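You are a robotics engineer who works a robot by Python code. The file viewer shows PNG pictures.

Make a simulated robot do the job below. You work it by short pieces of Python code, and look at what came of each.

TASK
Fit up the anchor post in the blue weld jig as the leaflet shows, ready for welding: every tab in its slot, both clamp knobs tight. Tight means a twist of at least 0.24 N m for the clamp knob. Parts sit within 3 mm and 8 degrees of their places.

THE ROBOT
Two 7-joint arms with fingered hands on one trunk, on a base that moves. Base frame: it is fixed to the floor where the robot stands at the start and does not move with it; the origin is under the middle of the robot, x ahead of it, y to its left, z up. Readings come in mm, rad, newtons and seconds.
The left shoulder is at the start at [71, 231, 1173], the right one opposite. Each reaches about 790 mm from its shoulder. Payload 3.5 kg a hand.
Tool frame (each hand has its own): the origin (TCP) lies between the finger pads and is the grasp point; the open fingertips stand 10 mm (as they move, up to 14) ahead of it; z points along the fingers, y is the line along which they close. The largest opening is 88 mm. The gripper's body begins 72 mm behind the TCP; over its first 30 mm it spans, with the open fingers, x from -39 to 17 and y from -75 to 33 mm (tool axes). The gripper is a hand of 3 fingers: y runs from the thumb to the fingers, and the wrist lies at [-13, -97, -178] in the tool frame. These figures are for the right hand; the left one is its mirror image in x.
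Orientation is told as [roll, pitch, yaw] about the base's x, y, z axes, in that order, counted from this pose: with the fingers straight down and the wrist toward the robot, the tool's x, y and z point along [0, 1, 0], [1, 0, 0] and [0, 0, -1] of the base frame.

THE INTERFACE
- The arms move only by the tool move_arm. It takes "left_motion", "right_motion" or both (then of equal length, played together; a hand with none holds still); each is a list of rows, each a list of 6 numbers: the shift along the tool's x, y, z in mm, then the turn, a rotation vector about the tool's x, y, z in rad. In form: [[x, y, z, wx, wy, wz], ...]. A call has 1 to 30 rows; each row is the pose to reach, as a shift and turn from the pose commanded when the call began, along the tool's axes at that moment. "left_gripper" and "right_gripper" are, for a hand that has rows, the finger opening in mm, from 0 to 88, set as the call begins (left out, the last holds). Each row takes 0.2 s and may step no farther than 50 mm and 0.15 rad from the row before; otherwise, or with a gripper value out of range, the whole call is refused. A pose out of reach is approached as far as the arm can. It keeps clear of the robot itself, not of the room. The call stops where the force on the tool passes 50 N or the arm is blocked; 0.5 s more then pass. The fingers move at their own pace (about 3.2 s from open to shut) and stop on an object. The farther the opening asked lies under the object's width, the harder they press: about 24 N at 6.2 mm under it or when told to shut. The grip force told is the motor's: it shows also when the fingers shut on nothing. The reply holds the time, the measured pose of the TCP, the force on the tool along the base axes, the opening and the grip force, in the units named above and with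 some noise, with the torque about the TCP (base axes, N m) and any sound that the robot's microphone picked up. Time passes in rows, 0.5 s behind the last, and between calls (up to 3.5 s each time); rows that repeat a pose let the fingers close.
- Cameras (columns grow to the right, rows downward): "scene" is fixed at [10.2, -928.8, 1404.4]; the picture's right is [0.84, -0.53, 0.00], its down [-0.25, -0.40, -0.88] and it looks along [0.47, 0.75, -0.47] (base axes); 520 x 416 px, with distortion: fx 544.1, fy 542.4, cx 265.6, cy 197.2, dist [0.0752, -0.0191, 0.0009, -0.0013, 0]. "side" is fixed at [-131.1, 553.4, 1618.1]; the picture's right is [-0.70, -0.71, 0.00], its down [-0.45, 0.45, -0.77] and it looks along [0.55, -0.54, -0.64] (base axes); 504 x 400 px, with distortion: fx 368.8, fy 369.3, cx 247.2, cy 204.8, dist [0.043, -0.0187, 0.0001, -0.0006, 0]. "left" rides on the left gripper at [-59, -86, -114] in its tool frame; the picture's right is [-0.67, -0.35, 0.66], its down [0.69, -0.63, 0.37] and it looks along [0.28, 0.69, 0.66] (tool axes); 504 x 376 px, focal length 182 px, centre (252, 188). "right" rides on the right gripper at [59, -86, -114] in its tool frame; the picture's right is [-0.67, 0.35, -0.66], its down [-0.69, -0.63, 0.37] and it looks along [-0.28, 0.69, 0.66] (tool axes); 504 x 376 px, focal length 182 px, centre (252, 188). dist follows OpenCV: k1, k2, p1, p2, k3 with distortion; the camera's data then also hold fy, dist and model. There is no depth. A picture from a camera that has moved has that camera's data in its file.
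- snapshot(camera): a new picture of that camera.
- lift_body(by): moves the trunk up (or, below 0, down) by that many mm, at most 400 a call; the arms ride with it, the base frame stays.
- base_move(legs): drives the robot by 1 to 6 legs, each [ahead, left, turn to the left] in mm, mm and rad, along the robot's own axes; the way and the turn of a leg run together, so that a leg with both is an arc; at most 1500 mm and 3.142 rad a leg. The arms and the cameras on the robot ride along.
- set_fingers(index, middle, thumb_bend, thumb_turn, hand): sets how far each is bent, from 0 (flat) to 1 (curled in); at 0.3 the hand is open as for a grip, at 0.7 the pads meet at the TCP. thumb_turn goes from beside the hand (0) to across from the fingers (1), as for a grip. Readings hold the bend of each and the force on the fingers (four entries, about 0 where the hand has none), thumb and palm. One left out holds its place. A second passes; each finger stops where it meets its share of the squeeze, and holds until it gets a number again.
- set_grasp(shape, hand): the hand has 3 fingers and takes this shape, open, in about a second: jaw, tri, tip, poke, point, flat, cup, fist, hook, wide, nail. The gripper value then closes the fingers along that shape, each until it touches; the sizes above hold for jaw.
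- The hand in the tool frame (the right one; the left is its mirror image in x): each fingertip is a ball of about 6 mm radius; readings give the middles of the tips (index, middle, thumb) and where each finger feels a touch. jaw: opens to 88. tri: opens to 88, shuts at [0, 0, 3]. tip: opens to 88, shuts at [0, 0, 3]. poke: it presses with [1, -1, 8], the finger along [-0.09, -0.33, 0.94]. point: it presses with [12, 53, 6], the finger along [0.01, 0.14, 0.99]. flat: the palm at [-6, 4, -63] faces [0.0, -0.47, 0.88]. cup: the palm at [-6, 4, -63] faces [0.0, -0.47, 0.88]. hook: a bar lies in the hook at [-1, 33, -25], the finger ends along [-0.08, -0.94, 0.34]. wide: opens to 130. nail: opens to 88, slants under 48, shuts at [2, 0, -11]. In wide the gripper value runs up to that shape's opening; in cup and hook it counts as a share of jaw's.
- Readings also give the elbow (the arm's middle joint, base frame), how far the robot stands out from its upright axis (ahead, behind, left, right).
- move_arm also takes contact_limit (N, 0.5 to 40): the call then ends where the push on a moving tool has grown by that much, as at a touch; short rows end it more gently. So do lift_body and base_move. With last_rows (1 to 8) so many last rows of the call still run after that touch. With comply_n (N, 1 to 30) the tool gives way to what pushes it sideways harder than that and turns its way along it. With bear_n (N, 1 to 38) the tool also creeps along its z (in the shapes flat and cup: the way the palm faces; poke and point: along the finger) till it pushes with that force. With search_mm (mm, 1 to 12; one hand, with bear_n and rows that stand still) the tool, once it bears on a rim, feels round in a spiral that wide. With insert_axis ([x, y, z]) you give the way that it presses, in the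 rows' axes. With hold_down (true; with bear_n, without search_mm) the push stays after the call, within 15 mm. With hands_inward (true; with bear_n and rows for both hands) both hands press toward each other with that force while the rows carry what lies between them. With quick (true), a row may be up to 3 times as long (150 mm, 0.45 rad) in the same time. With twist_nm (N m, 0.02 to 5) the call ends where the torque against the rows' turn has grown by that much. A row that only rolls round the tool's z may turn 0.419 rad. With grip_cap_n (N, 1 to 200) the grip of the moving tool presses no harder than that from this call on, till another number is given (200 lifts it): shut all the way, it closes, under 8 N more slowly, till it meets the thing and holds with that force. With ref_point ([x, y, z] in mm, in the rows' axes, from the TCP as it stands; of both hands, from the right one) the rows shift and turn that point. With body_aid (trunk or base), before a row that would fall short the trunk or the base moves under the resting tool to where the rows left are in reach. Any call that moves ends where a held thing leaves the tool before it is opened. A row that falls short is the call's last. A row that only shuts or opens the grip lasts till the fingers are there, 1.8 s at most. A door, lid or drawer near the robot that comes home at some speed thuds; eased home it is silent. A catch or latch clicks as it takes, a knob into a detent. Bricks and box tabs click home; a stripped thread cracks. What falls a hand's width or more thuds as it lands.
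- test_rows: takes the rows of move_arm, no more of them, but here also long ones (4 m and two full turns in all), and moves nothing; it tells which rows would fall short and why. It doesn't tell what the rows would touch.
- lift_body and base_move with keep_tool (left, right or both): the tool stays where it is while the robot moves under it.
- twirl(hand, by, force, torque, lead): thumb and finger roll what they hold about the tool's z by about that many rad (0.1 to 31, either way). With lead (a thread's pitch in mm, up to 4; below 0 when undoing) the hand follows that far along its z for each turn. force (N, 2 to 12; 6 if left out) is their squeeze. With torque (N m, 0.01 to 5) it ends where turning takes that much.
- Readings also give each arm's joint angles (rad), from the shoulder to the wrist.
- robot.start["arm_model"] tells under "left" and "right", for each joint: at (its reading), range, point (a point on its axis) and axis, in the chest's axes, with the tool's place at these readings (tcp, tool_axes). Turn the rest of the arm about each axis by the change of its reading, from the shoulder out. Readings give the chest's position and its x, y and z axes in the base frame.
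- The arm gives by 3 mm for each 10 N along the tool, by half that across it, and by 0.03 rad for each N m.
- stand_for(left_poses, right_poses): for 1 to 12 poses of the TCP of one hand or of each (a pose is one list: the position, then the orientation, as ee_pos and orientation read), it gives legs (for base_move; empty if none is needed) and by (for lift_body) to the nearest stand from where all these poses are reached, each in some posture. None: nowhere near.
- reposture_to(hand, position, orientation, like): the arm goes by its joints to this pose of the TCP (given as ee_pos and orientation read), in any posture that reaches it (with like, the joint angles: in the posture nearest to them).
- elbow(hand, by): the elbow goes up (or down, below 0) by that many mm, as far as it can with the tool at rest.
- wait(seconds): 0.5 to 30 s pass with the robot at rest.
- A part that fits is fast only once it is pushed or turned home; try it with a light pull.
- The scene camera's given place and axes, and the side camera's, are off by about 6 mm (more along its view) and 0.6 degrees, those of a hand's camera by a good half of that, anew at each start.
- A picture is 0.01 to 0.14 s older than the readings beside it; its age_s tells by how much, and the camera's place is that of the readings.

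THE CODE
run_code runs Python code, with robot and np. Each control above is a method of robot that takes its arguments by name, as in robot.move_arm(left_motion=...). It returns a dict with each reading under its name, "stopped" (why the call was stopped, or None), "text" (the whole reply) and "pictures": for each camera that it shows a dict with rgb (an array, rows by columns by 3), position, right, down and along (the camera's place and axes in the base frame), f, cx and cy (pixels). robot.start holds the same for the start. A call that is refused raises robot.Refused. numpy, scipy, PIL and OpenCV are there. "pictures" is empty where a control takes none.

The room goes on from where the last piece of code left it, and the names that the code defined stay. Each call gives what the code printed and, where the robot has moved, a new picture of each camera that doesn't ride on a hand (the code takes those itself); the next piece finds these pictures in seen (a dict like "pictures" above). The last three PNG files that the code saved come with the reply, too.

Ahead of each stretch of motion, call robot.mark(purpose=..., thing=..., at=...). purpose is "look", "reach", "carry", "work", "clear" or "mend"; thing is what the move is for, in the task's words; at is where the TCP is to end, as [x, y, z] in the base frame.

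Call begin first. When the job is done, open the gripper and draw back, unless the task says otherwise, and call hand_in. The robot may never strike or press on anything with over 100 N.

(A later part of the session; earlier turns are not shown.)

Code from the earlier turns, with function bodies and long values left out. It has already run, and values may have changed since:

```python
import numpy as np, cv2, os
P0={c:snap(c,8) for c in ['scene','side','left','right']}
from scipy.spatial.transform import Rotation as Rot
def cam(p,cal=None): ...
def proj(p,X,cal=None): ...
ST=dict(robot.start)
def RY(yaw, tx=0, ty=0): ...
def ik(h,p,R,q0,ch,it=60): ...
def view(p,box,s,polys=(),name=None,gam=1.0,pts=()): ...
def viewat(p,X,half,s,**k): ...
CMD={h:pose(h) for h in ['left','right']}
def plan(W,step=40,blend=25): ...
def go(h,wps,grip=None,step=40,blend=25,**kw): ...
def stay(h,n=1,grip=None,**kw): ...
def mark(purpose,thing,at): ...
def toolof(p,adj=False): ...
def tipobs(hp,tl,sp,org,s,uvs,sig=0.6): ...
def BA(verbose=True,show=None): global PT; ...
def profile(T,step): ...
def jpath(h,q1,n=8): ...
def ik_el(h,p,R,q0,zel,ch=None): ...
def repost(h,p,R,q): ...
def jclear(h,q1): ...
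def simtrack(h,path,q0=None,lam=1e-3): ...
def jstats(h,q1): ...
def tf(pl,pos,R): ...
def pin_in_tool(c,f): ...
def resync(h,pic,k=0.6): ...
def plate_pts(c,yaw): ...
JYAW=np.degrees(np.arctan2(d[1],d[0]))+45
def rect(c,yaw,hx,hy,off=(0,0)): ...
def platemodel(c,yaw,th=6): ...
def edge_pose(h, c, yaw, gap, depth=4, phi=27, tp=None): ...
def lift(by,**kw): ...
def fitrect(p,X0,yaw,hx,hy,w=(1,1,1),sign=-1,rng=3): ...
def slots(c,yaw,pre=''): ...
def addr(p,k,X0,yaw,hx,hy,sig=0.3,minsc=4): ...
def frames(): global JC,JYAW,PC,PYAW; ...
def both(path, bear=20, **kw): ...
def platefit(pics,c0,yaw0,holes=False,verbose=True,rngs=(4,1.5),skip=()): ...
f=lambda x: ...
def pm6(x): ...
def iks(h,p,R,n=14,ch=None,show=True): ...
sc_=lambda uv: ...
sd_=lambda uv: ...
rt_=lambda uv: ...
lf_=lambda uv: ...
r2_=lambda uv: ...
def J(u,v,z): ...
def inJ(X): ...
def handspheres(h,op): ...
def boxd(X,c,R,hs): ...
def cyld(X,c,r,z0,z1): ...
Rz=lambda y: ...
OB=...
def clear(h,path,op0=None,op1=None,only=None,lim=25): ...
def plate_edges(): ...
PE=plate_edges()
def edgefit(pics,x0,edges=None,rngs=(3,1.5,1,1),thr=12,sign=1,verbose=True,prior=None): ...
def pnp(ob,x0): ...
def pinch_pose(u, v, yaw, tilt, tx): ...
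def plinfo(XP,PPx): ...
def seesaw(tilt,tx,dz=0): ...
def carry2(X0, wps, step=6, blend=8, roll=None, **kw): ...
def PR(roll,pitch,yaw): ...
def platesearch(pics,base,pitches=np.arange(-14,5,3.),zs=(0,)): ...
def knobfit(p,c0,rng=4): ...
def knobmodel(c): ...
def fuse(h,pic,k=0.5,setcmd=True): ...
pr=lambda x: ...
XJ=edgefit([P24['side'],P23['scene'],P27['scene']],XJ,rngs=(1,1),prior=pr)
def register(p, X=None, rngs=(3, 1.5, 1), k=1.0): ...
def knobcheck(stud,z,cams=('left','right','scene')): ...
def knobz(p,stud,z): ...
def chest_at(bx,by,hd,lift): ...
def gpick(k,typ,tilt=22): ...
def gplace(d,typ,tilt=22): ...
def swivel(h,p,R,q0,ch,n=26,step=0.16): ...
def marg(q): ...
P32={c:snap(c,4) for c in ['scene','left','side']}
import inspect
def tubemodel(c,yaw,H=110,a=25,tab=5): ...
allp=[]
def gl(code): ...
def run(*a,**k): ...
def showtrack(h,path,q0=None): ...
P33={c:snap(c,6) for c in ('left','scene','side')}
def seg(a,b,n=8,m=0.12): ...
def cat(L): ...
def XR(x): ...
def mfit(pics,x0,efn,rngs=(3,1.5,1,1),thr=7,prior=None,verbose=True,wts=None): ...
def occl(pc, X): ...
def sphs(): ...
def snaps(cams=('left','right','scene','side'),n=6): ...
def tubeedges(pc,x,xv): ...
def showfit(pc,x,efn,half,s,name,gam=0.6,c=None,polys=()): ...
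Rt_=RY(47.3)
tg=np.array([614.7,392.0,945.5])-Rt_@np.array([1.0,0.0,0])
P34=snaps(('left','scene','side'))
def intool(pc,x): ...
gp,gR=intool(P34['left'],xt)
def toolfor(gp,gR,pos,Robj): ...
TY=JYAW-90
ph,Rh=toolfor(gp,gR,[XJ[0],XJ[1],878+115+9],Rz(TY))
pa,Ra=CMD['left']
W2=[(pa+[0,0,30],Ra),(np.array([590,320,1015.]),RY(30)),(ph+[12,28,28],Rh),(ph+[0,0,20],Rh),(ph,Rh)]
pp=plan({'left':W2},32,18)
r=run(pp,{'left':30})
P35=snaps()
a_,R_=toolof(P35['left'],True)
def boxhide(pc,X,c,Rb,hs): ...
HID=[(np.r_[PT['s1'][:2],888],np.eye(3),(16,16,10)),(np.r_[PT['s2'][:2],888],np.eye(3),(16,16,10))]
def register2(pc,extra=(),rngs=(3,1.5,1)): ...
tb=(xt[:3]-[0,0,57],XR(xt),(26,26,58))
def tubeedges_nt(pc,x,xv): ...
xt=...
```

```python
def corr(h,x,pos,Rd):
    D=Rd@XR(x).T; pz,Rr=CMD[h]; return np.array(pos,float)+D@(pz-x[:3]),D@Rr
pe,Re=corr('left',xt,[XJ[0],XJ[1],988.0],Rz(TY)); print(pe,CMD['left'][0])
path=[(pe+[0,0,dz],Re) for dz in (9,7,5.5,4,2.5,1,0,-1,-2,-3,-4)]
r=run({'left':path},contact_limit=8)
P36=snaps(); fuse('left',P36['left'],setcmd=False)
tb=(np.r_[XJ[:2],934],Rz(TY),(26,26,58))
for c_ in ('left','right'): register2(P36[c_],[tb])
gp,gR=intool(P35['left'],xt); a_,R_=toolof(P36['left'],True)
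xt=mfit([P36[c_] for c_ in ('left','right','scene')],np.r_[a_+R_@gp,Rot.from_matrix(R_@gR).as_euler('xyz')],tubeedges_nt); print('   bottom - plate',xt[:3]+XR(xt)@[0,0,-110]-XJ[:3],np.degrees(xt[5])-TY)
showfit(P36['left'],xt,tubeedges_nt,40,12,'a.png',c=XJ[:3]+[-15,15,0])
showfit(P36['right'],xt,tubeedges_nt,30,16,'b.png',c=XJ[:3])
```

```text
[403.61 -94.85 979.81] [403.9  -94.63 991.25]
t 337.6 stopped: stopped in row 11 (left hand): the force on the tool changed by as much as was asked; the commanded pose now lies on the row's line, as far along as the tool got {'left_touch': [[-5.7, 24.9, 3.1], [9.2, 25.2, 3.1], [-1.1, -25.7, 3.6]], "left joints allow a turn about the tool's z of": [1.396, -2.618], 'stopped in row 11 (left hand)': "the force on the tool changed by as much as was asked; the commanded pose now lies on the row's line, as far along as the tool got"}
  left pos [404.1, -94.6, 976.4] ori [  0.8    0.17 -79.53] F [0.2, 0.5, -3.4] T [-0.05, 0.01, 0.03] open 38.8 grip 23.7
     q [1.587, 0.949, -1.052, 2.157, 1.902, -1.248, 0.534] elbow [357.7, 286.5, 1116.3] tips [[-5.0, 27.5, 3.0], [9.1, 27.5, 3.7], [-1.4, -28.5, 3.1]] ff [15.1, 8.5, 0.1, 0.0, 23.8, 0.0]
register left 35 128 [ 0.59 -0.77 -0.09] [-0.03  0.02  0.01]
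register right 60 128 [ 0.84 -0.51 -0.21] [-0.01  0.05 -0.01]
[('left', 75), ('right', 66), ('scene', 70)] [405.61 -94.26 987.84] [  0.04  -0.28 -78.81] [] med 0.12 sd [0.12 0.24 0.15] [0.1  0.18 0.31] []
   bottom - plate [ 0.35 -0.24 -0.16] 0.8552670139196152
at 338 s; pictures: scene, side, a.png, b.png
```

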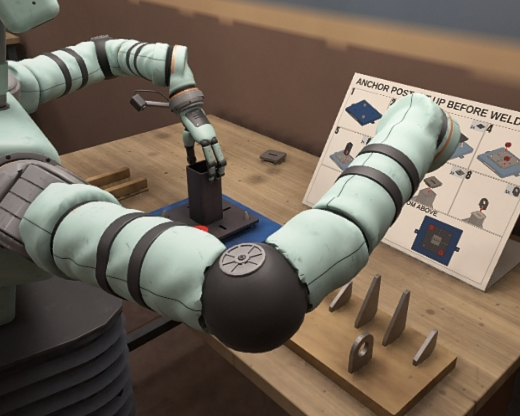

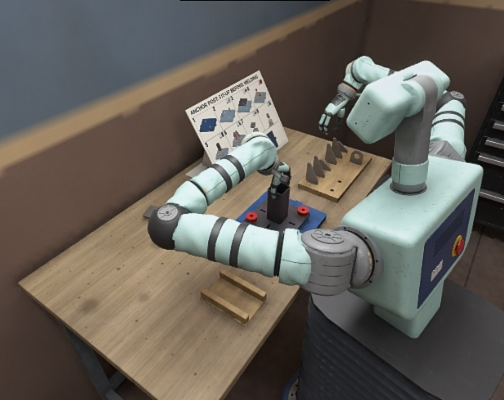

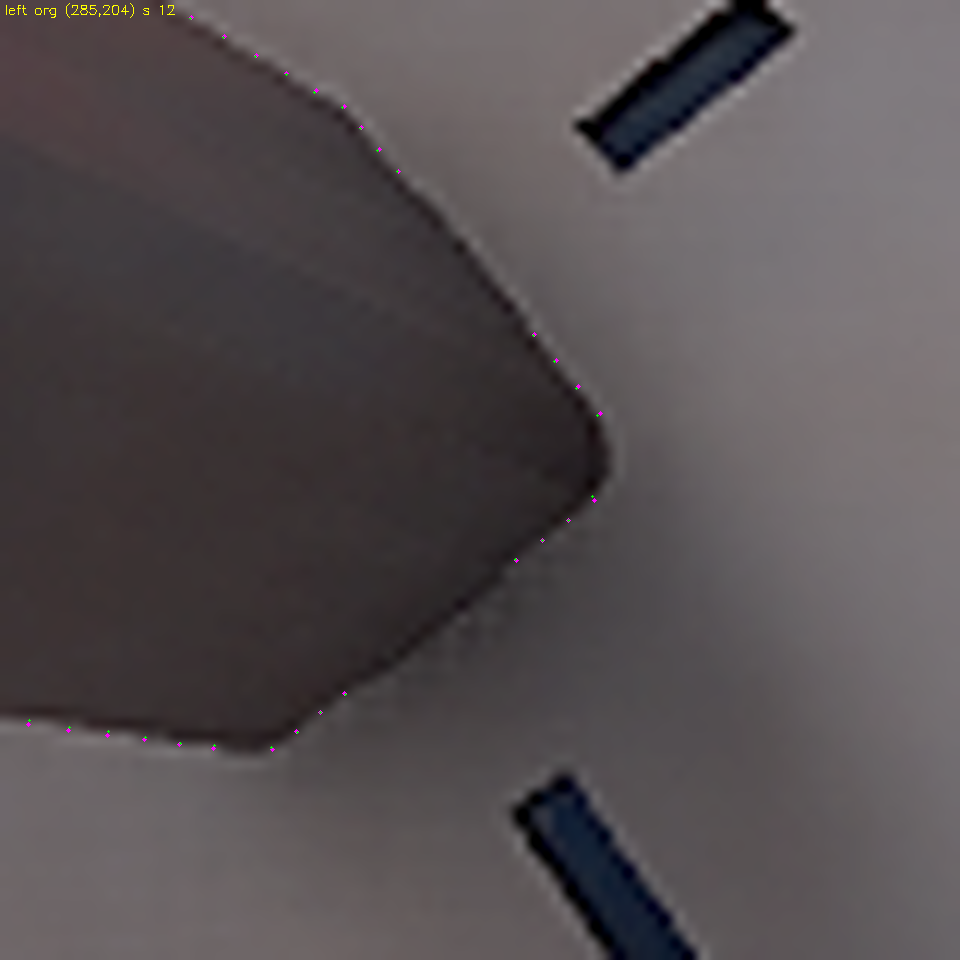

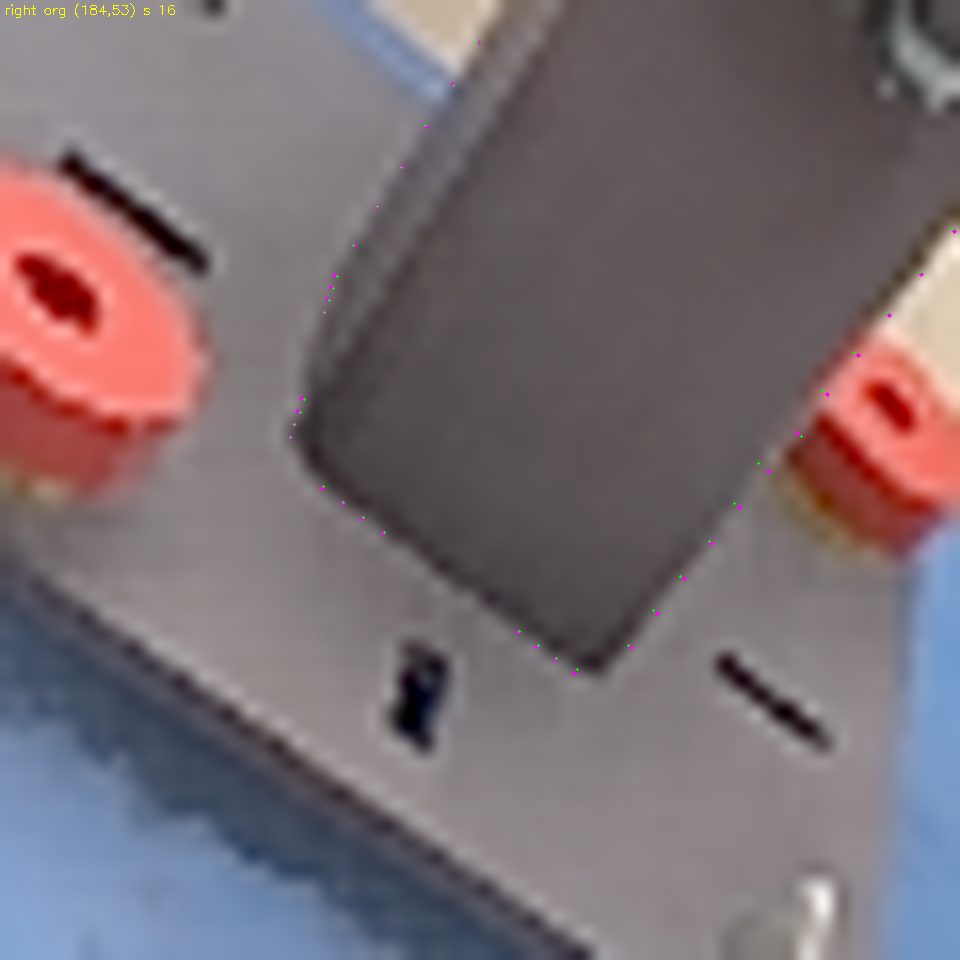

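```python
XT=xt.copy()
cp=PT['cap']
for k_,c_,w_ in allp:
    R_,t_=cam(w_); z_=(cp-t_)@R_[:,2]; uv=proj(w_,cp)
    if c_=='left' and z_>0 and 0<uv[0]<504 and 0<uv[1]<376: print(k_,c_,uv.round(),round(z_),t_.round())
viewat(P32['left'],cp,45,10,name='a.png',gam=0.6)
viewat(P33['scene'],cp,22,20,name='b.png',gam=0.6)
view(P0['scene'],(300,65,520,300),4.5,name='c.png')
```

```text
P left [266. 230.] 558 [ 427.  -76. 1300.]
P0 left [266. 230.] 558 [ 427.  -76. 1299.]
P6 left [255. 209.] 621 [ 337.  -76. 1300.]
P1 left [256. 208.] 622 [ 336.  -76. 1300.]
P7 left [256. 209.] 619 [ 337.  -75. 1299.]
P8 left [256. 209.] 620 [ 337.  -75. 1299.]
P9 left [255. 209.] 620 [ 338.  -76. 1300.]
P10 left [255. 209.] 620 [ 338.  -76. 1300.]
P12 left [273. 216.] 684 [ 338.  -75. 1397.]
P13 left [287.  57.] 440 [196. 246. 997.]
P14 left [286.  63.] 444 [ 202.  234. 1010.]
P15 left [156. 137.] 424 [ 312.  -85. 1026.]
P24 left [202. 142.] 417 [ 322.  266. 1020.]
P25 left [183. 131.] 385 [322. 267. 970.]
P26 left [183. 131.] 386 [321. 267. 970.]
P30 left [102. 340.] 370 [ 251. -145. 1011.]
P31 left [194. 271.] 409 [ 422. -121. 1104.]
P32 left [216. 329.] 166 [649.  -7. 989.]
p left [197. 334.] 151 [650.  -7. 968.]
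at 338 s; pictures: a.png, b.png, c.png
```

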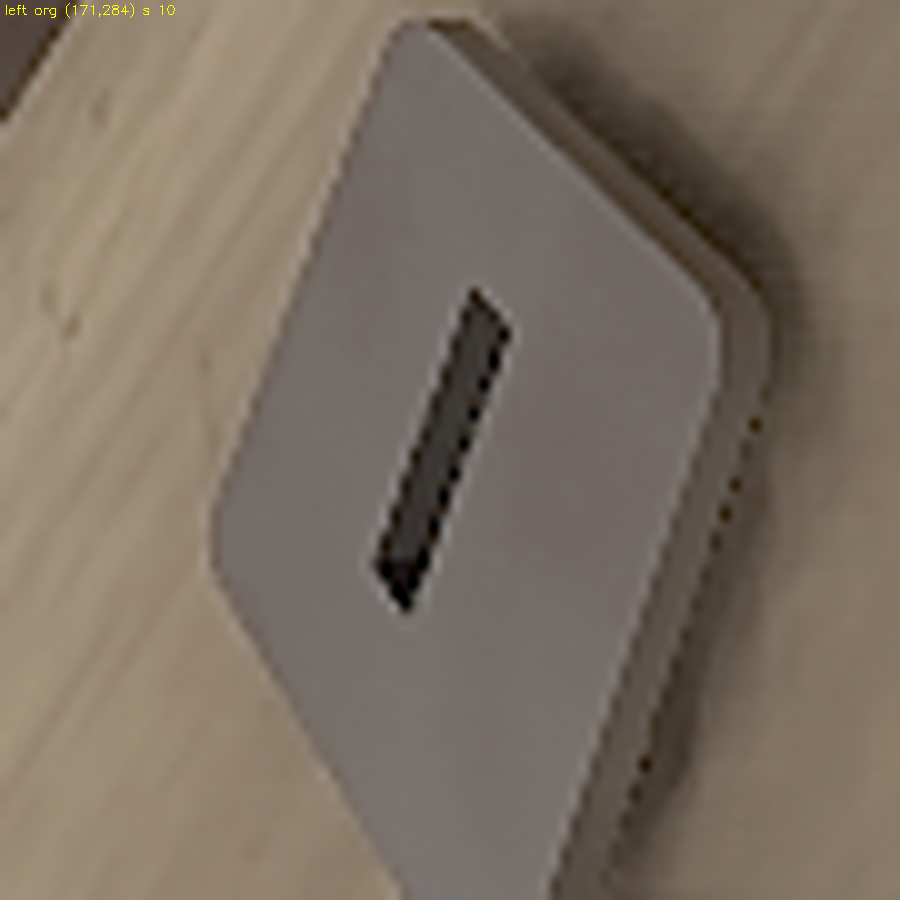

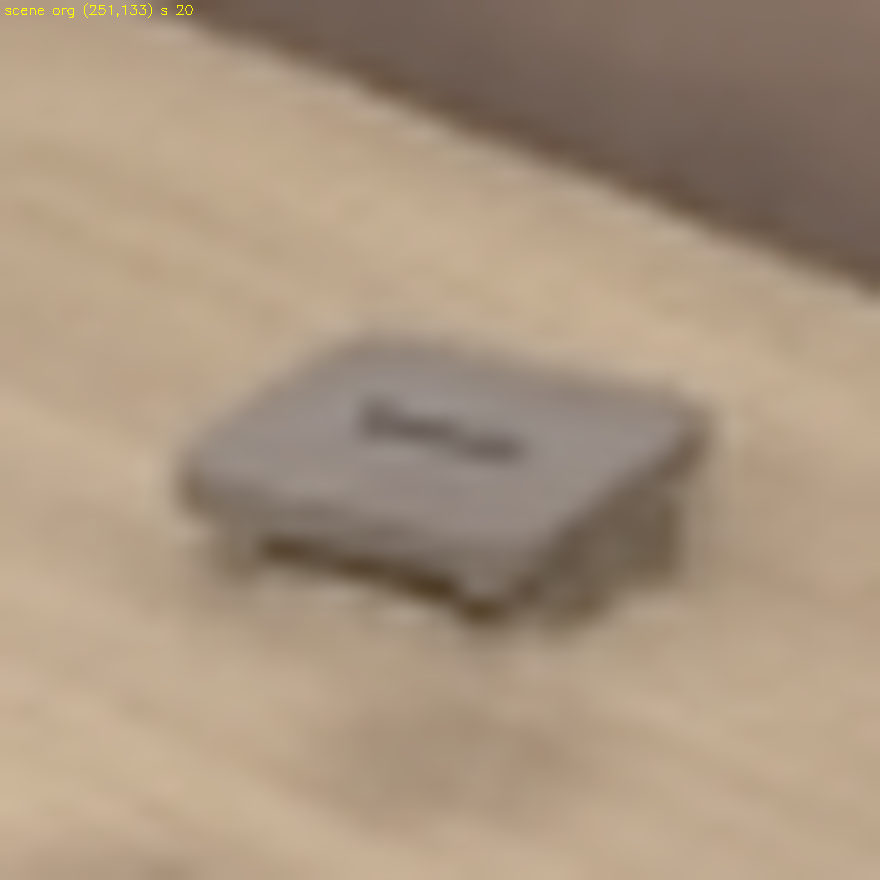

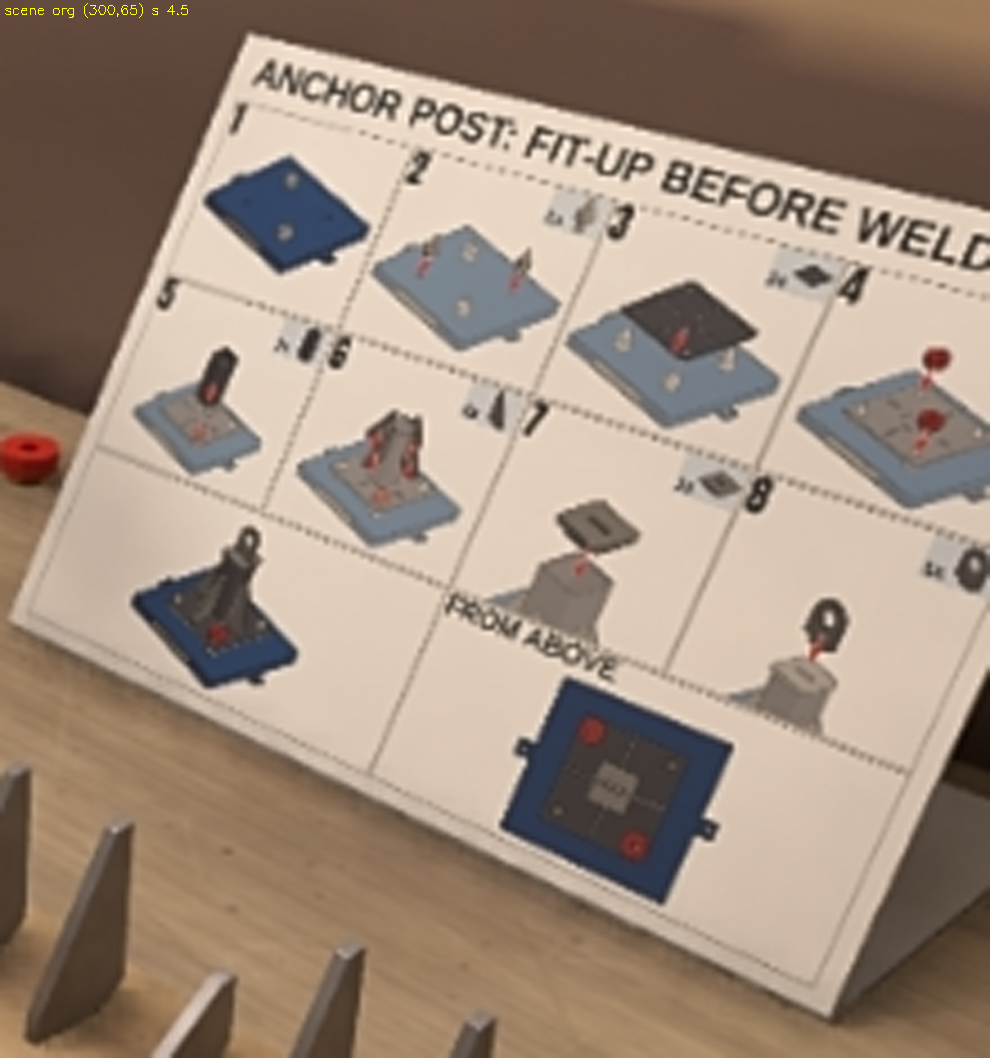

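```python
CP=[28.0,6.0,3.4,12.4]   # half side, thickness, slot half width, slot half length ; slot along object y
def capedges(pc,x,xv):
    a,th,sw,sl=(list(x[6:])+CP[len(x)-6:])
    t=XR(xv).T@(cam(pc)[1]-xv[:3]); L=[]
    for k in range(4):
        R2=Rz(90*k); L.append(seg(R2@[a,-23,0],R2@[a,23,0],12,0.03))
        if t@R2[:,0]>45: L.append(seg(R2@[a,-23,-th],R2@[a,23,-th],8,0.03))
    for sg in (1,-1): L+=[seg([sg*sw,-11,0],[sg*sw,11,0],8,0.05),seg([-2.5,sg*sl,0],[2.5,sg*sl,0],3,0.2)]
    return cat(L)
xc=mfit([P32['left'],P33['scene'],P33['side']],np.r_[cp,0,0,np.radians(21),CP],capedges,rngs=(3,2,1.5,1),prior=lambda x:np.r_[x[3:5]*300,(x[2]-853.8)*0.5])
showfit(P32['left'],xc,capedges,50,9,'a.png')
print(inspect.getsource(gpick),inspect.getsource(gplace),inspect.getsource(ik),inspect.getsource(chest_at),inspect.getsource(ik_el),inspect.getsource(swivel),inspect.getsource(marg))
```

```text
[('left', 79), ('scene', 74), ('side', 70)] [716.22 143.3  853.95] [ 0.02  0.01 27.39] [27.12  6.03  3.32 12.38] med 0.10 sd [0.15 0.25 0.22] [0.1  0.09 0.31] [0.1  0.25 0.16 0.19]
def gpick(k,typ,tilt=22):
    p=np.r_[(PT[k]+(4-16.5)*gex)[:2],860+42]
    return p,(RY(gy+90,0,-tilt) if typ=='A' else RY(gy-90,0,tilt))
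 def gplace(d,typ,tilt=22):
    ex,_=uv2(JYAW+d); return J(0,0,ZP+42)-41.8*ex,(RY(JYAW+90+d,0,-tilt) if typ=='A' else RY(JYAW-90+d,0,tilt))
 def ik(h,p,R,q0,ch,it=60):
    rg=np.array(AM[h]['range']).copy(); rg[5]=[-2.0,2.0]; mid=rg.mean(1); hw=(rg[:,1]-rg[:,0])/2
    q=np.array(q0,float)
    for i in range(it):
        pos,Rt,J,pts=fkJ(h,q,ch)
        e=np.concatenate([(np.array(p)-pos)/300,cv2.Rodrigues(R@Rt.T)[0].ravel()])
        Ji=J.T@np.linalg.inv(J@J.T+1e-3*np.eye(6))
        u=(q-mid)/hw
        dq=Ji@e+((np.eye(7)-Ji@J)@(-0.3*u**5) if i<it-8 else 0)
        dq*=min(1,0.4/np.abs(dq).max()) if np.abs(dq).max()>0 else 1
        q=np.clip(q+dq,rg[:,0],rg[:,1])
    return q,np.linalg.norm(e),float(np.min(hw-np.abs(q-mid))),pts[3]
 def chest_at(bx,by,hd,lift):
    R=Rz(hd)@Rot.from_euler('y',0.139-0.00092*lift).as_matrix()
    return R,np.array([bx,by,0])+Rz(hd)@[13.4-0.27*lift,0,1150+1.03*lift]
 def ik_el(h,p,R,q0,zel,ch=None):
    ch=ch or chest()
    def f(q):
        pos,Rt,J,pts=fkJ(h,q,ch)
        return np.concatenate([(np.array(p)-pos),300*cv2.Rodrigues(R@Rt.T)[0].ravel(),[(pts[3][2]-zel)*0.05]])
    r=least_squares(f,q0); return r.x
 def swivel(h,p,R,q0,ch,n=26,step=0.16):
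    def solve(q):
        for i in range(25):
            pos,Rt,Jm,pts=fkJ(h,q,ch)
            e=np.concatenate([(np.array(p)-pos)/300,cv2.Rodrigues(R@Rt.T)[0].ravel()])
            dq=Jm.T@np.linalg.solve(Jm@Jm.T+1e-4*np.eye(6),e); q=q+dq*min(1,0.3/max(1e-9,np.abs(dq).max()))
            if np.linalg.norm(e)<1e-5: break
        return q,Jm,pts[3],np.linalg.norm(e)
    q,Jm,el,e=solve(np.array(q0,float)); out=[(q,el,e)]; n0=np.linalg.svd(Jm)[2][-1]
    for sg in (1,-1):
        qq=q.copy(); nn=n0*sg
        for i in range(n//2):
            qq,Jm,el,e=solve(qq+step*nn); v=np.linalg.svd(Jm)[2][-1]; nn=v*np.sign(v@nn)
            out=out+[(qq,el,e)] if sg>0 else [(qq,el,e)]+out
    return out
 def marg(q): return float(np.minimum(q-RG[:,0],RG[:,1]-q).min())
at 338 s; pictures: a.png
```

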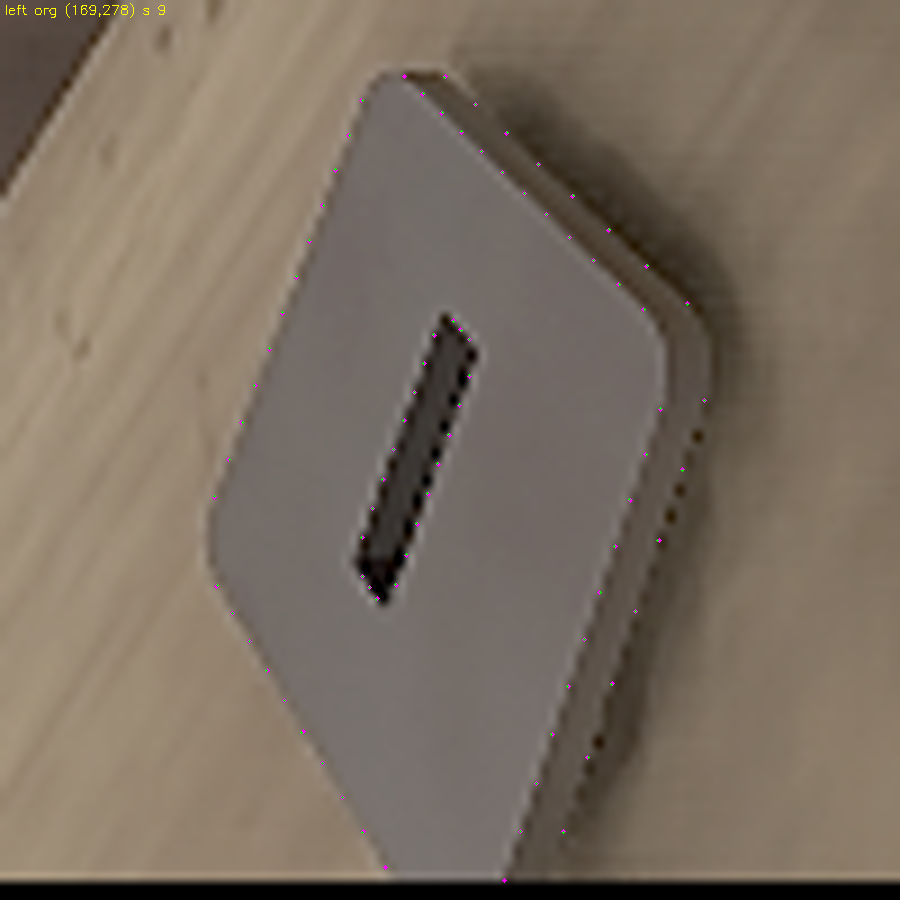

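```python
CP=[27.0,6.0,3.35,12.4]
rng_=np.random.default_rng(0)
def best(h,pz,Rr,ch,n=5):
    b=None
    seeds=[ST[h+'_joint angles'],[1.5,1.0,-1.1,2.0,1.6,-1.4,1.5],[1.2,1.0,-0.8,1.6,2.4,-1.4,-0.3],[1.0,1.0,-1.0,1.5,-1,1.2,2.5],[1.0,0.5,-0.5,1.2,0,1.0,-2],[1.3,0.6,-1.2,1.2,0.8,-1.6,2.5],[1.0,1.0,-1.0,1.2,1,0.8,0]]
    for q0 in seeds:
        q_,e_,m_,el=ik(h,pz,Rr,q0,ch)
        if e_<0.004 and (b is None or m_>b[0]): b=(m_,q_,el)
    return b
JCp=np.r_[XJ[:2],0]
poses={'capA':('left',np.array([716.2,143.3,854]),RY(27.4)),'capB':('left',np.array([716.2,143.3,854]),RY(-62.6)),
 'cplA':('left',JCp+[0,0,1000],RY(10.3)),'cplB':('left',JCp+[0,0,1000],RY(-79.7)),
 'g1':('right',*gpick('g1','A',22)),'g2':('right',*gpick('g2','A',22)),'g3':('right',*gpick('g3','B',12)),'g4':('right',*gpick('g4','B',12)),
 'g1B':('right',*gpick('g1','B',12)),'g2B':('right',*gpick('g2','B',12)),'g3A':('right',*gpick('g3','A',22)),'g4A':('right',*gpick('g4','A',22)),
 'near':('right',*gplace(0,'A',22)),'left':('right',*gplace(-90,'A',22)),'rightB':('right',*gplace(90,'B',12)),'farB':('right',*gplace(180,'B',12)),
 'rightA':('right',*gplace(90,'A',22)),'farA':('right',*gplace(180,'A',22)),
 'eye':('right',np.array([425,-520,905]),RY(100,0,-15)),'eyepl':('right',JCp+[0,0,1040],RY(10,0,-15))}
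for k_,(h_,pz,Rr) in poses.items():
    out=[]
    for lf in (-50,0,40,80,130,180):
        b=best(h_,pz,Rr,chest_at(1,-98,0,lf)); out.append('  -  ' if b is None else '%5.2f'%b[0])
        if lf==130: bq=b
    print('%7s'%k_,out,None if bq is None else (bq[1],bq[2].round()))
```

```text
capA [' 0.67', ' 0.73', ' 0.31', '  -  ', '  -  ', '  -  '] None
   capB ['  -  ', '  -  ', '  -  ', '  -  ', '  -  ', '  -  '] None
   cplA [' 0.36', ' 0.35', ' 0.29', ' 0.26', ' 0.28', ' 0.35'] (array([ 1.73,  0.42, -1.87,  1.93,  1.4 , -1.57,  2.72]), array([ 337.,  135., 1342.]))
   cplB [' 0.43', ' 0.46', ' 0.51', ' 0.59', ' 0.71', ' 0.86'] (array([ 1.02,  0.68, -1.11,  1.81,  1.6 , -1.12,  0.14]), array([ 286.,  266., 1181.]))
     g1 [' 0.48', ' 0.58', ' 0.67', ' 0.79', ' 0.96', ' 1.19'] (array([ 0.78,  1.08, -1.17,  1.55, -1.36,  0.78,  1.24]), array([ 200., -566., 1193.]))
     g2 [' 0.58', ' 0.67', ' 0.77', ' 0.89', ' 1.08', ' 1.13'] (array([ 0.74,  1.11, -1.12,  1.44, -1.27,  0.89,  1.02]), array([ 190., -574., 1195.]))
     g3 ['  -  ', '  -  ', ' 0.03', ' 0.20', ' 0.29', ' 0.41'] (array([ 0.38, -0.07,  0.37,  1.59,  1.96,  1.71, -2.52]), array([ 149., -317., 1011.]))
     g4 [' 0.09', ' 0.08', ' 0.09', ' 0.21', ' 0.34', ' 0.50'] (array([ 0.41,  0.04,  0.42,  1.5 ,  2.07,  1.66, -2.53]), array([ 161., -351., 1016.]))
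    g1B ['  -  ', '  -  ', '  -  ', '  -  ', ' 0.08', ' 0.18'] (array([ 0.28, -0.32,  0.1 ,  1.66,  1.63,  1.84, -2.39]), array([ 113., -239., 1013.]))
    g2B ['  -  ', '  -  ', '  -  ', ' 0.04', ' 0.15', ' 0.25'] (array([ 0.31, -0.25,  0.2 ,  1.67,  1.74,  1.8 , -2.44]), array([ 123., -261., 1010.]))
    g3A [' 0.84', ' 0.91', ' 0.95', ' 0.96', ' 0.93', ' 0.72'] (array([ 0.93,  1.15, -1.45,  1.09, -0.82,  1.07,  0.5 ]), array([ 209., -571., 1227.]))
    g4A [' 0.67', ' 0.73', ' 0.75', ' 0.75', ' 0.69', '  -  '] (array([ 0.92,  1.08, -1.42,  0.8 , -0.86,  1.31,  0.3 ]), array([ 219., -559., 1213.]))
   near [' 0.14', ' 0.22', ' 0.31', ' 0.41', ' 0.58', ' 0.77'] (array([ 0.61,  0.6 , -1.01,  1.94,  1.18, -1.09, -0.39]), array([ 206., -467., 1082.]))
   left [' 0.51', ' 0.53', ' 0.51', ' 0.46', ' 0.39', ' 0.32'] (array([ 1.65,  0.05, -1.98,  1.56,  1.4 , -1.61,  2.31]), array([ 321., -231., 1279.]))
 rightB [' 0.13', ' 0.21', ' 0.30', ' 0.41', ' 0.57', ' 0.77'] (array([ 0.7 ,  0.63, -1.11,  1.94,  0.74, -1.38,  1.67]), array([ 224., -470., 1100.]))
   farB [' 0.87', ' 0.87', ' 0.87', ' 0.90', ' 0.79', ' 0.59'] (array([ 1.31,  0.39, -1.62,  1.01, -1.11,  1.12,  1.64]), array([ 327., -355., 1216.]))
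 rightA [' 0.33', ' 0.36', ' 0.37', ' 0.36', ' 0.30', ' 0.14'] (array([ 1.42,  0.35, -1.86,  0.96, -1.18,  1.7 , -0.23]), array([ 333., -335., 1240.]))
   farA ['  -  ', '  -  ', '  -  ', '  -  ', '  -  ', '  -  '] None
    eye [' 0.67', ' 0.76', ' 0.80', ' 0.82', ' 0.83', ' 0.77'] (array([ 0.84,  1.3 , -1.42,  1.19, -0.9 ,  1.17,  0.52]), array([ 173., -598., 1243.]))
  eyepl [' 0.42', ' 0.42', ' 0.44', ' 0.49', ' 0.52', ' 0.47'] (array([ 1.92,  0.39, -1.92,  1.94,  1.47, -1.48,  2.3 ]), array([ 325., -301., 1395.]))
at 338 s; pictures: none, as the robot has not moved
```

```python
OB['tube']=lambda X:boxd(X,np.r_[XJ[:2],933.],Rz(JYAW),np.array([25,25,55.]))
HID.append((np.r_[XJ[:2],933],Rz(JYAW),(25.3,25.3,55.3)))
pa,Ra=CMD['left']
Rc=RY(27.4); cg=np.array([716.2,143.3,853.6])-Rc@np.array([1.5,0,0])
wps=[(pa+[0,0,42],Ra),(np.array([450,-55,1025.]),RY(-60)),(cg+[-25,-18,70],Rc),(cg+[0,0,40],Rc),(cg+[0,0,22],Rc)]
pp=plan({'left':wps},42,22)
run(pp,dry=True); print(clear('left',pp['left'],70,70,lim=60)); qe=showtrack('left',pp['left'])
```

```text
19 rows every row is in reach
left fingertips at the last pose, as now bent (base frame): [[744.0, 149.0, 872.0], [738.0, 162.0, 872.0], [693.0, 127.0, 872.0]]
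left {'table': (27.1, 18, [9.0, 41.0, 3.0]), 'tube': (7.7, 0, [1.0, -39.0, -5.0])}
7.7
[404. -95. 990.] [ 1.61  0.95 -1.05  2.14  1.94 -1.26  0.53] [ 363.  284. 1125.]
[ 407.  -92. 1013.] [ 1.67  0.97 -1.03  2.12  2.01 -1.29  0.55] [ 361.  285. 1141.]
[ 423.  -78. 1021.] [ 1.68  1.01 -1.03  2.11  1.99 -1.29  0.63] [ 353.  296. 1150.]
[ 441.  -62. 1024.] [ 1.69  1.06 -1.05  2.1   1.95 -1.3   0.73] [ 346.  306. 1155.]
[ 461.  -47. 1020.] [ 1.69  1.1  -1.07  2.09  1.89 -1.3   0.83] [ 339.  314. 1157.]
[ 483.  -30. 1011.] [ 1.68  1.12 -1.1   2.07  1.82 -1.3   0.93] [ 335.  320. 1155.]
[ 505.  -14. 1002.] [ 1.67  1.13 -1.13  2.04  1.75 -1.31  1.03] [ 333.  324. 1154.]
[527.   2. 993.] [ 1.66  1.14 -1.16  2.    1.69 -1.33  1.14] [ 332.  325. 1151.]
[548.  18. 984.] [ 1.66  1.13 -1.19  1.95  1.63 -1.35  1.24] [ 333.  324. 1149.]
[570.  34. 975.] [ 1.65  1.12 -1.22  1.89  1.58 -1.38  1.35] [ 336.  322. 1146.]
[592.  50. 966.] [ 1.65  1.1  -1.25  1.82  1.55 -1.41  1.45] [ 340.  317. 1143.]
[614.  66. 956.] [ 1.65  1.07 -1.28  1.74  1.52 -1.45  1.54] [ 345.  310. 1140.]
[635.  82. 947.] [ 1.65  1.03 -1.31  1.64  1.5  -1.48  1.63] [ 351.  302. 1136.]
[657.  98. 938.] [ 1.66  0.98 -1.33  1.53  1.49 -1.51  1.71] [ 359.  290. 1132.]
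[679. 114. 929.] [ 1.66  0.93 -1.35  1.39  1.48 -1.54  1.77] [ 367.  276. 1126.]
[701. 131. 912.] [ 1.64  0.86 -1.36  1.23  1.46 -1.5   1.75] [ 375.  262. 1115.]
[714. 140. 892.] [ 1.61  0.83 -1.36  1.14  1.42 -1.43  1.69] [ 378.  254. 1102.]
[717. 142. 879.] [ 1.59  0.81 -1.37  1.11  1.4  -1.4   1.67] [ 379.  252. 1096.]
[717. 142. 876.] [ 1.58  0.81 -1.37  1.11  1.39 -1.39  1.67] [ 379.  251. 1094.]
at 338 s; pictures: scene, side
```

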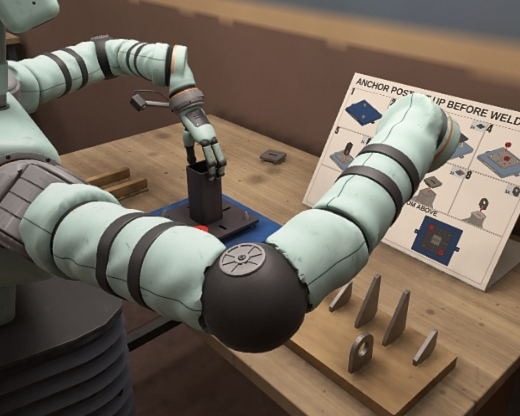

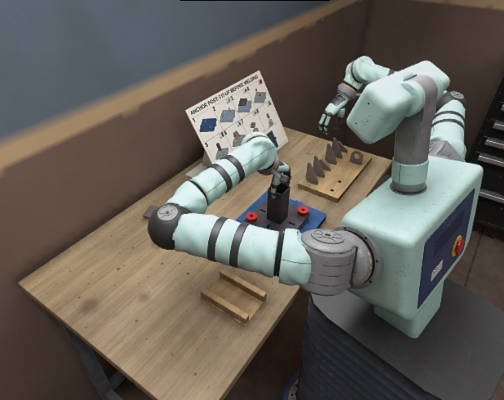

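```python
mark('clear','tube',pa+[0,0,42])
r=stay('left',1,grip=68)
mark('reach','cap plate',cg)
r=run(pp)
P37=snaps(); fuse('left',P37['left'])
xc=mfit([P37['left']],xc[:6],capedges,prior=lambda x:np.r_[x[3:5]*300])
print(intool(P37['left'],xc))
showfit(P37['left'],xc,capedges,55,8,'a.png')
register2(P37['right'])
XT=mfit([P37[c_] for c_ in ('right','scene','side')],XT,tubeedges_nt,wts=[1,0.5,0.3])
showfit(P37['right'],XT,tubeedges_nt,50,9,'b.png')
```

```text
t 338.8 stopped: None {'left_mean force': [0.04, -0.45, -0.3], 'right_mean force': [-0.09, 0.03, 0.12], "left joints allow a turn about the tool's z of": [1.396, -2.618]}
  left pos [404.4, -94.2, 977.8] ori [  0.8    0.17 -79.53] F [0.5, 0.4, 0.2] T [-0.01, -0.02, -0.01] open 70.3 grip 0.2
     q [1.585, 0.949, -1.052, 2.157, 1.901, -1.246, 0.531] elbow [357.7, 286.5, 1116.3] tips [[-4.9, 40.1, 3.2], [9.1, 40.6, 3.8], [1.1, -40.6, 3.1]] ff [0.1, 0.0, 0.0, 0.0, 0.1, 0.1]
   err left [0.3 0.4 1.4] [0. 0. 0.]
t 342.9 stopped: None {"left joints allow a turn about the tool's z of": [1.396, -0.698]}
  left pos [718.3, 142.4, 875.2] ori [-0.29  0.17 27.5 ] F [0.2, 0.9, -0.2] T [-0.01, -0.01, 0.02] open 70.2 grip 0.1
     q [1.571, 0.819, -1.342, 1.122, 1.386, -1.401, 1.672] elbow [376.6, 254.5, 1092.2] tips [[-5.0, 40.0, 3.0], [8.7, 41.0, 4.7], [1.1, -40.6, 3.1]] ff [0.2, 0.0, 0.0, 0.0, 0.1, 0.0]
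   err left [ 1.41  0.43 -0.4 ] [-5.82  0.36  1.79]
[('left', 62)] [716.72 142.91 854.59] [ 0.   -0.   27.22] [] med 0.10 sd [0.23 0.3  0.5 ] [0.09 0.09 0.35] []
(array([ 0.95,  0.04, 20.52]), array([[-0.  ,  1.  , -0.  ],
       [ 1.  ,  0.  , -0.01],
       [-0.01, -0.  , -1.  ]]))
register right 66 128 [ 0.63 -0.35 -0.43] [ 0.    0.05 -0.02]
[('right', 102), ('scene', 95), ('side', 104)] [405.33 -93.87 988.01] [  0.04  -0.43 -79.33] [] med 0.09 sd [0.19 0.58 0.25] [0.18 0.34 0.54] []
at 343 s; pictures: scene, side, a.png, b.png
```

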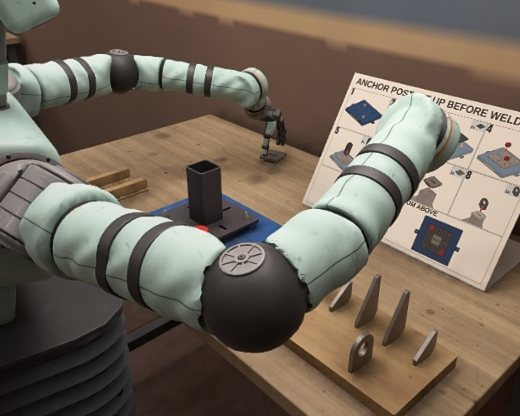

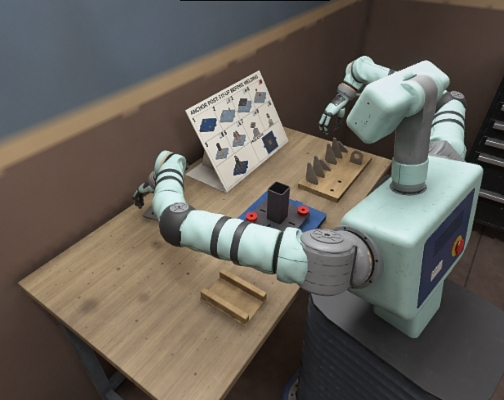

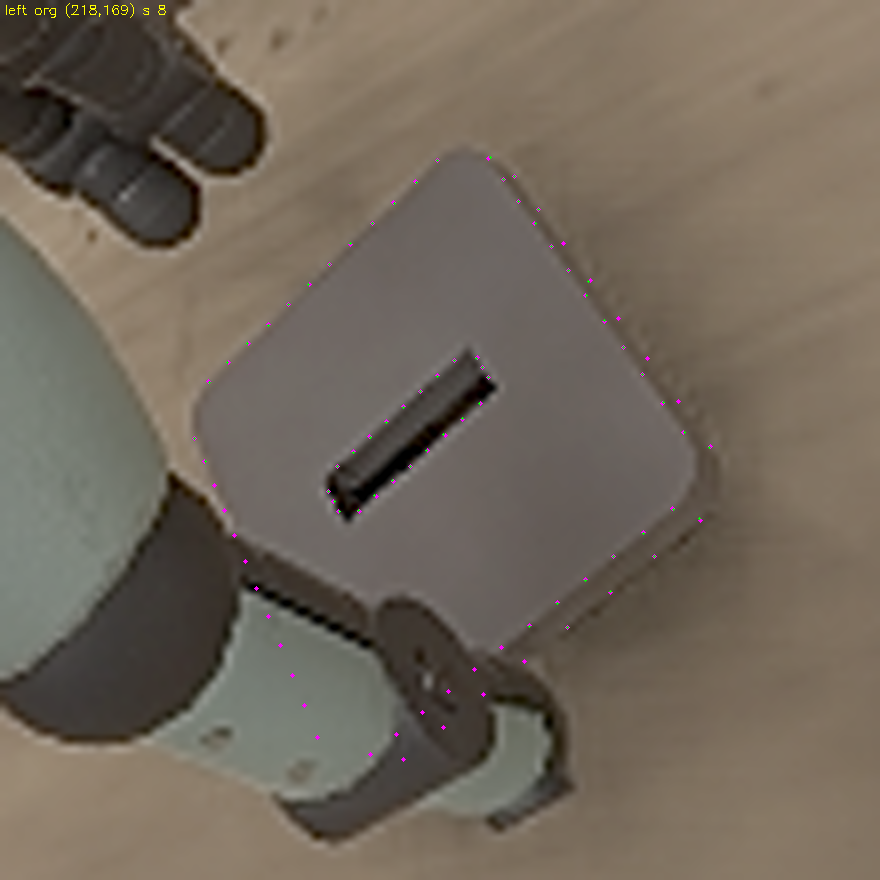

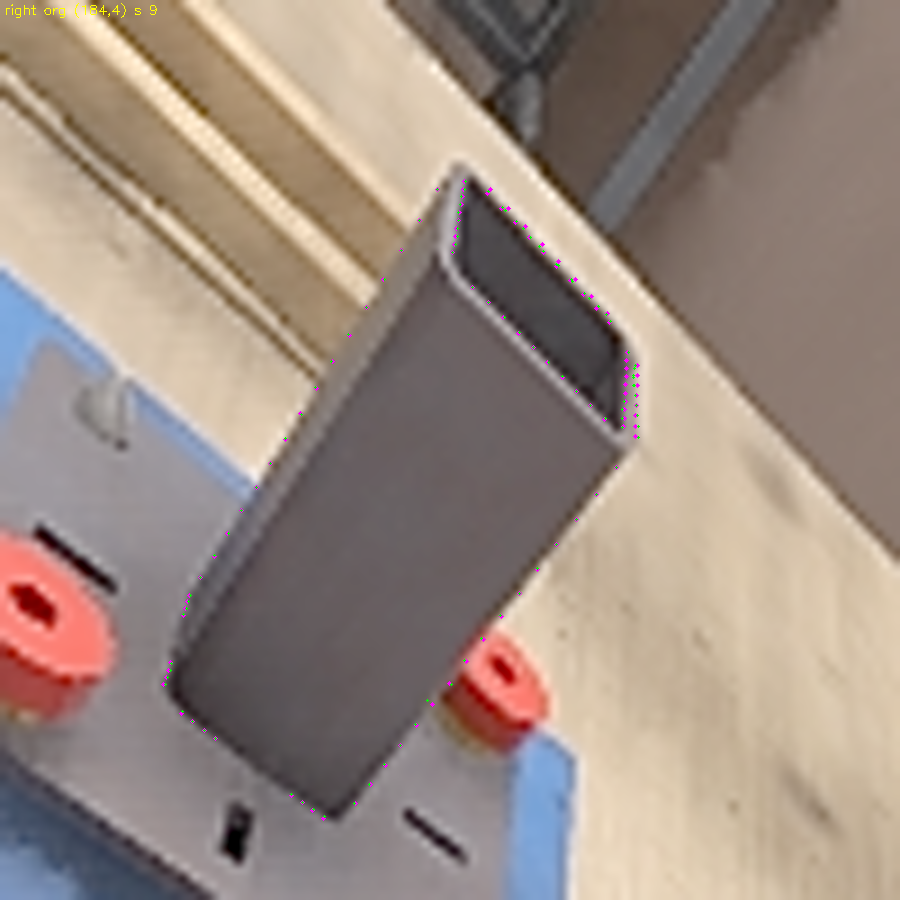

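```python
pa,Ra=CMD['left']; Rc=RY(27.25)
tg=pa+[0,0,-21.0]-Rc@np.array([0.4,0,0])
r=go('left',[(tg,Rc)],step=10)
r=stay('left',4,grip=35,grip_cap_n=14)
print(r['left_touch'])
P38=snaps(('left','scene')); fuse('left',P38['left'],setcmd=False)
xc=mfit([P38['left']],xc[:6],capedges)
cgp,cgR=intool(P38['left'],xc); print(cgp,cgR)
showfit(P38['left'],xc,capedges,55,8,'a.png')
```

```text
t 344.2 stopped: None {"left joints allow a turn about the tool's z of": [1.396, -0.698]}
  left pos [718.2, 141.0, 853.6] ori [ 0.   -0.11 27.39] F [0.0, 0.1, -0.4] T [-0.03, 0.04, 0.0] open 70.2 grip 0.0
     q [1.541, 0.792, -1.353, 1.098, 1.34, -1.365, 1.676] elbow [377.1, 252.2, 1080.0] tips [[-5.0, 40.0, 3.0], [8.7, 41.0, 4.7], [1.1, -40.6, 3.1]] ff [0.0, 0.0, 0.0, 0.0, 0.1, 0.0]
   err left [ 0.85 -0.82 -0.51] [ 0.92 -1.78  2.4 ]
t 345.8 stopped: None {'left_mean force': [0.06, -0.17, 0.04], 'left_touch': [[-4.7, 25.7, 3.2], [9.7, 26.0, 2.9], [0.1, -27.3, 2.7]], 'right_mean force': [-0.21, -0.01, -0.12], "left joints allow a turn about the tool's z of": [1.396, -0.698]}
  left pos [718.2, 141.1, 853.5] ori [ 0.   -0.11 27.39] F [0.6, -0.3, -0.2] T [-0.03, -0.04, -0.04] open 48.1 grip 13.9
     q [1.541, 0.792, -1.353, 1.1, 1.34, -1.365, 1.676] elbow [377.1, 252.2, 1080.0] tips [[-4.6, 28.7, 2.2], [9.3, 29.4, 2.4], [0.2, -31.9, 3.2]] ff [8.9, 4.8, 0.0, 0.0, 13.6, 0.0]
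   err left [ 0.85 -0.72 -0.61] [ 0.92 -1.78  2.4 ]
[[-4.7, 25.7, 3.2], [9.7, 26.0, 2.9], [0.1, -27.3, 2.7]]
[('left', 52)] [714.93 142.02 855.56] [ 0.11  0.84 27.41] [] med 0.11 sd [0.8  0.96 1.52] [0.88 1.05 0.52] []
[ 1.77 -2.15 -1.87] [[ 0.    1.   -0.  ]
 [ 1.   -0.    0.02]
 [ 0.02 -0.   -1.  ]]
at 346 s; pictures: scene, side, a.png
```

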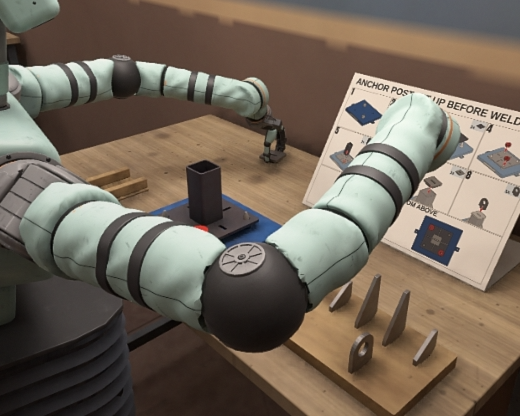

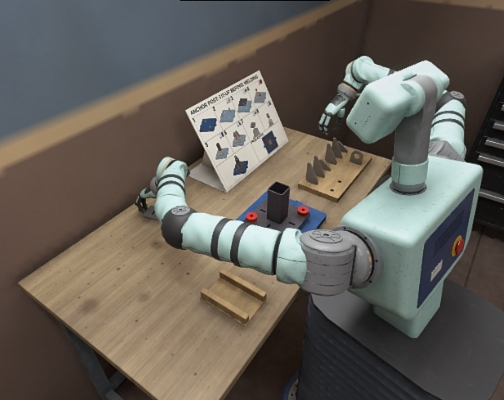

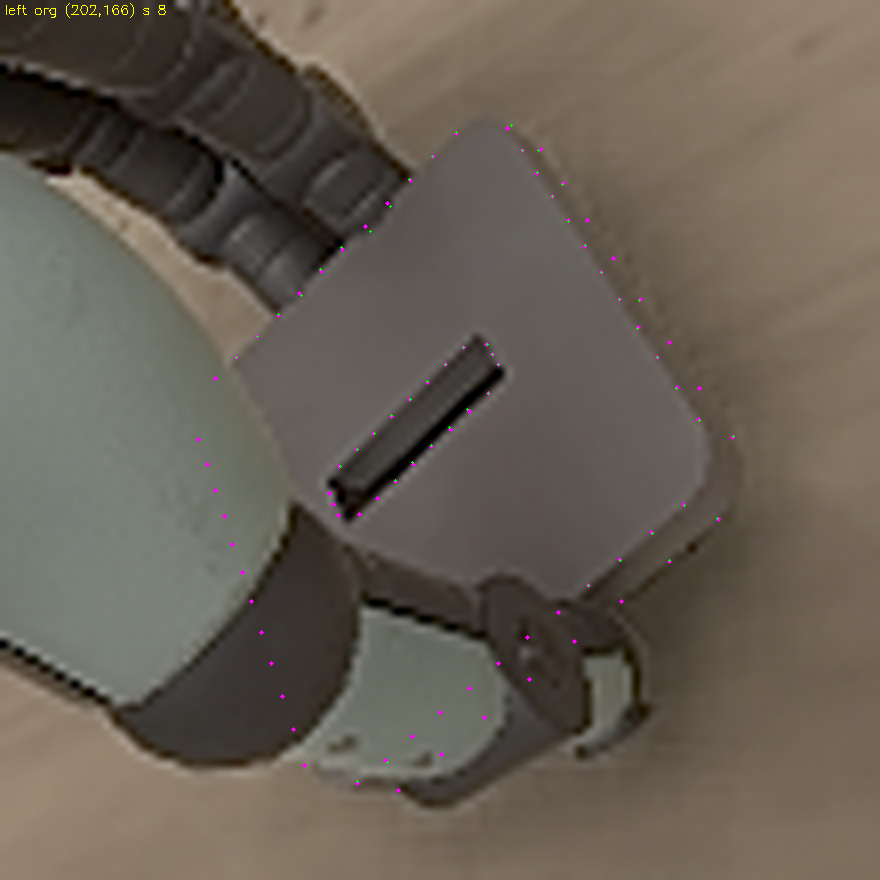

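```python
pa,Ra=CMD['left']
park=np.array([545,160,985.])
wps=[(pa+[0,0,30],Ra),(park,RY(15))]
mark('carry','cap plate',park)
r=go('left',wps,step=32,blend=22)
print(r.get('left_touch'))
P39=snaps(); fuse('left',P39['left'],setcmd=False); register2(P39['right'])
def fromtool(pc,gp,gR):
    a_,R_=toolof(pc,True); return np.r_[a_+R_@gp,Rot.from_matrix(R_@gR).as_euler('xyz')]
xc=mfit([P39['left']],fromtool(P39['left'],cgp,cgR),capedges)
print(intool(P39['left'],xc))
showfit(P39['left'],xc,capedges,55,8,'a.png')
showfit(P39['scene'],xc,capedges,25,18,'b.png')
```

```text
t 348.5 stopped: None {'left_touch': [[-5.2, 25.7, 2.4], [8.4, 26.5, 3.5], [0.0, -28.3, 3.7]], "left joints allow a turn about the tool's z of": [2.094, -1.571]}
  left pos [544.6, 160.8, 984.7] ori [ 0.17 -0.17 14.9 ] F [0.6, 0.2, -2.4] T [0.02, 0.0, -0.02] open 47.8 grip 14.2
     q [1.653, 1.414, -1.269, 2.061, 1.627, -1.62, 1.848] elbow [270.4, 374.6, 1171.3] tips [[-4.6, 28.7, 2.2], [8.6, 30.2, 4.5], [0.2, -31.9, 3.2]] ff [8.8, 4.8, 0.0, 0.0, 13.5, 0.1]
   err left [-0.4  0.8 -0.3] [ 3.67 -2.12 -1.79]
[[-5.2, 25.7, 2.4], [8.4, 26.5, 3.5], [0.0, -28.3, 3.7]]
register right 66 128 [ 0.63 -0.11  0.44] [-0.01  0.06 -0.  ]
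[('left', 50)] [540.92 159.81 988.4 ] [ 2.35  2.07 17.73] [] med 0.25 sd [1.55 1.14 2.33] [1.02 1.44 0.7 ] []
(array([ 0.63, -4.09, -4.11]), array([[ 0.05,  1.  , -0.04],
       [ 1.  , -0.05,  0.04],
       [ 0.04, -0.04, -1.  ]]))
at 348 s; pictures: scene, side, a.png, b.png
```

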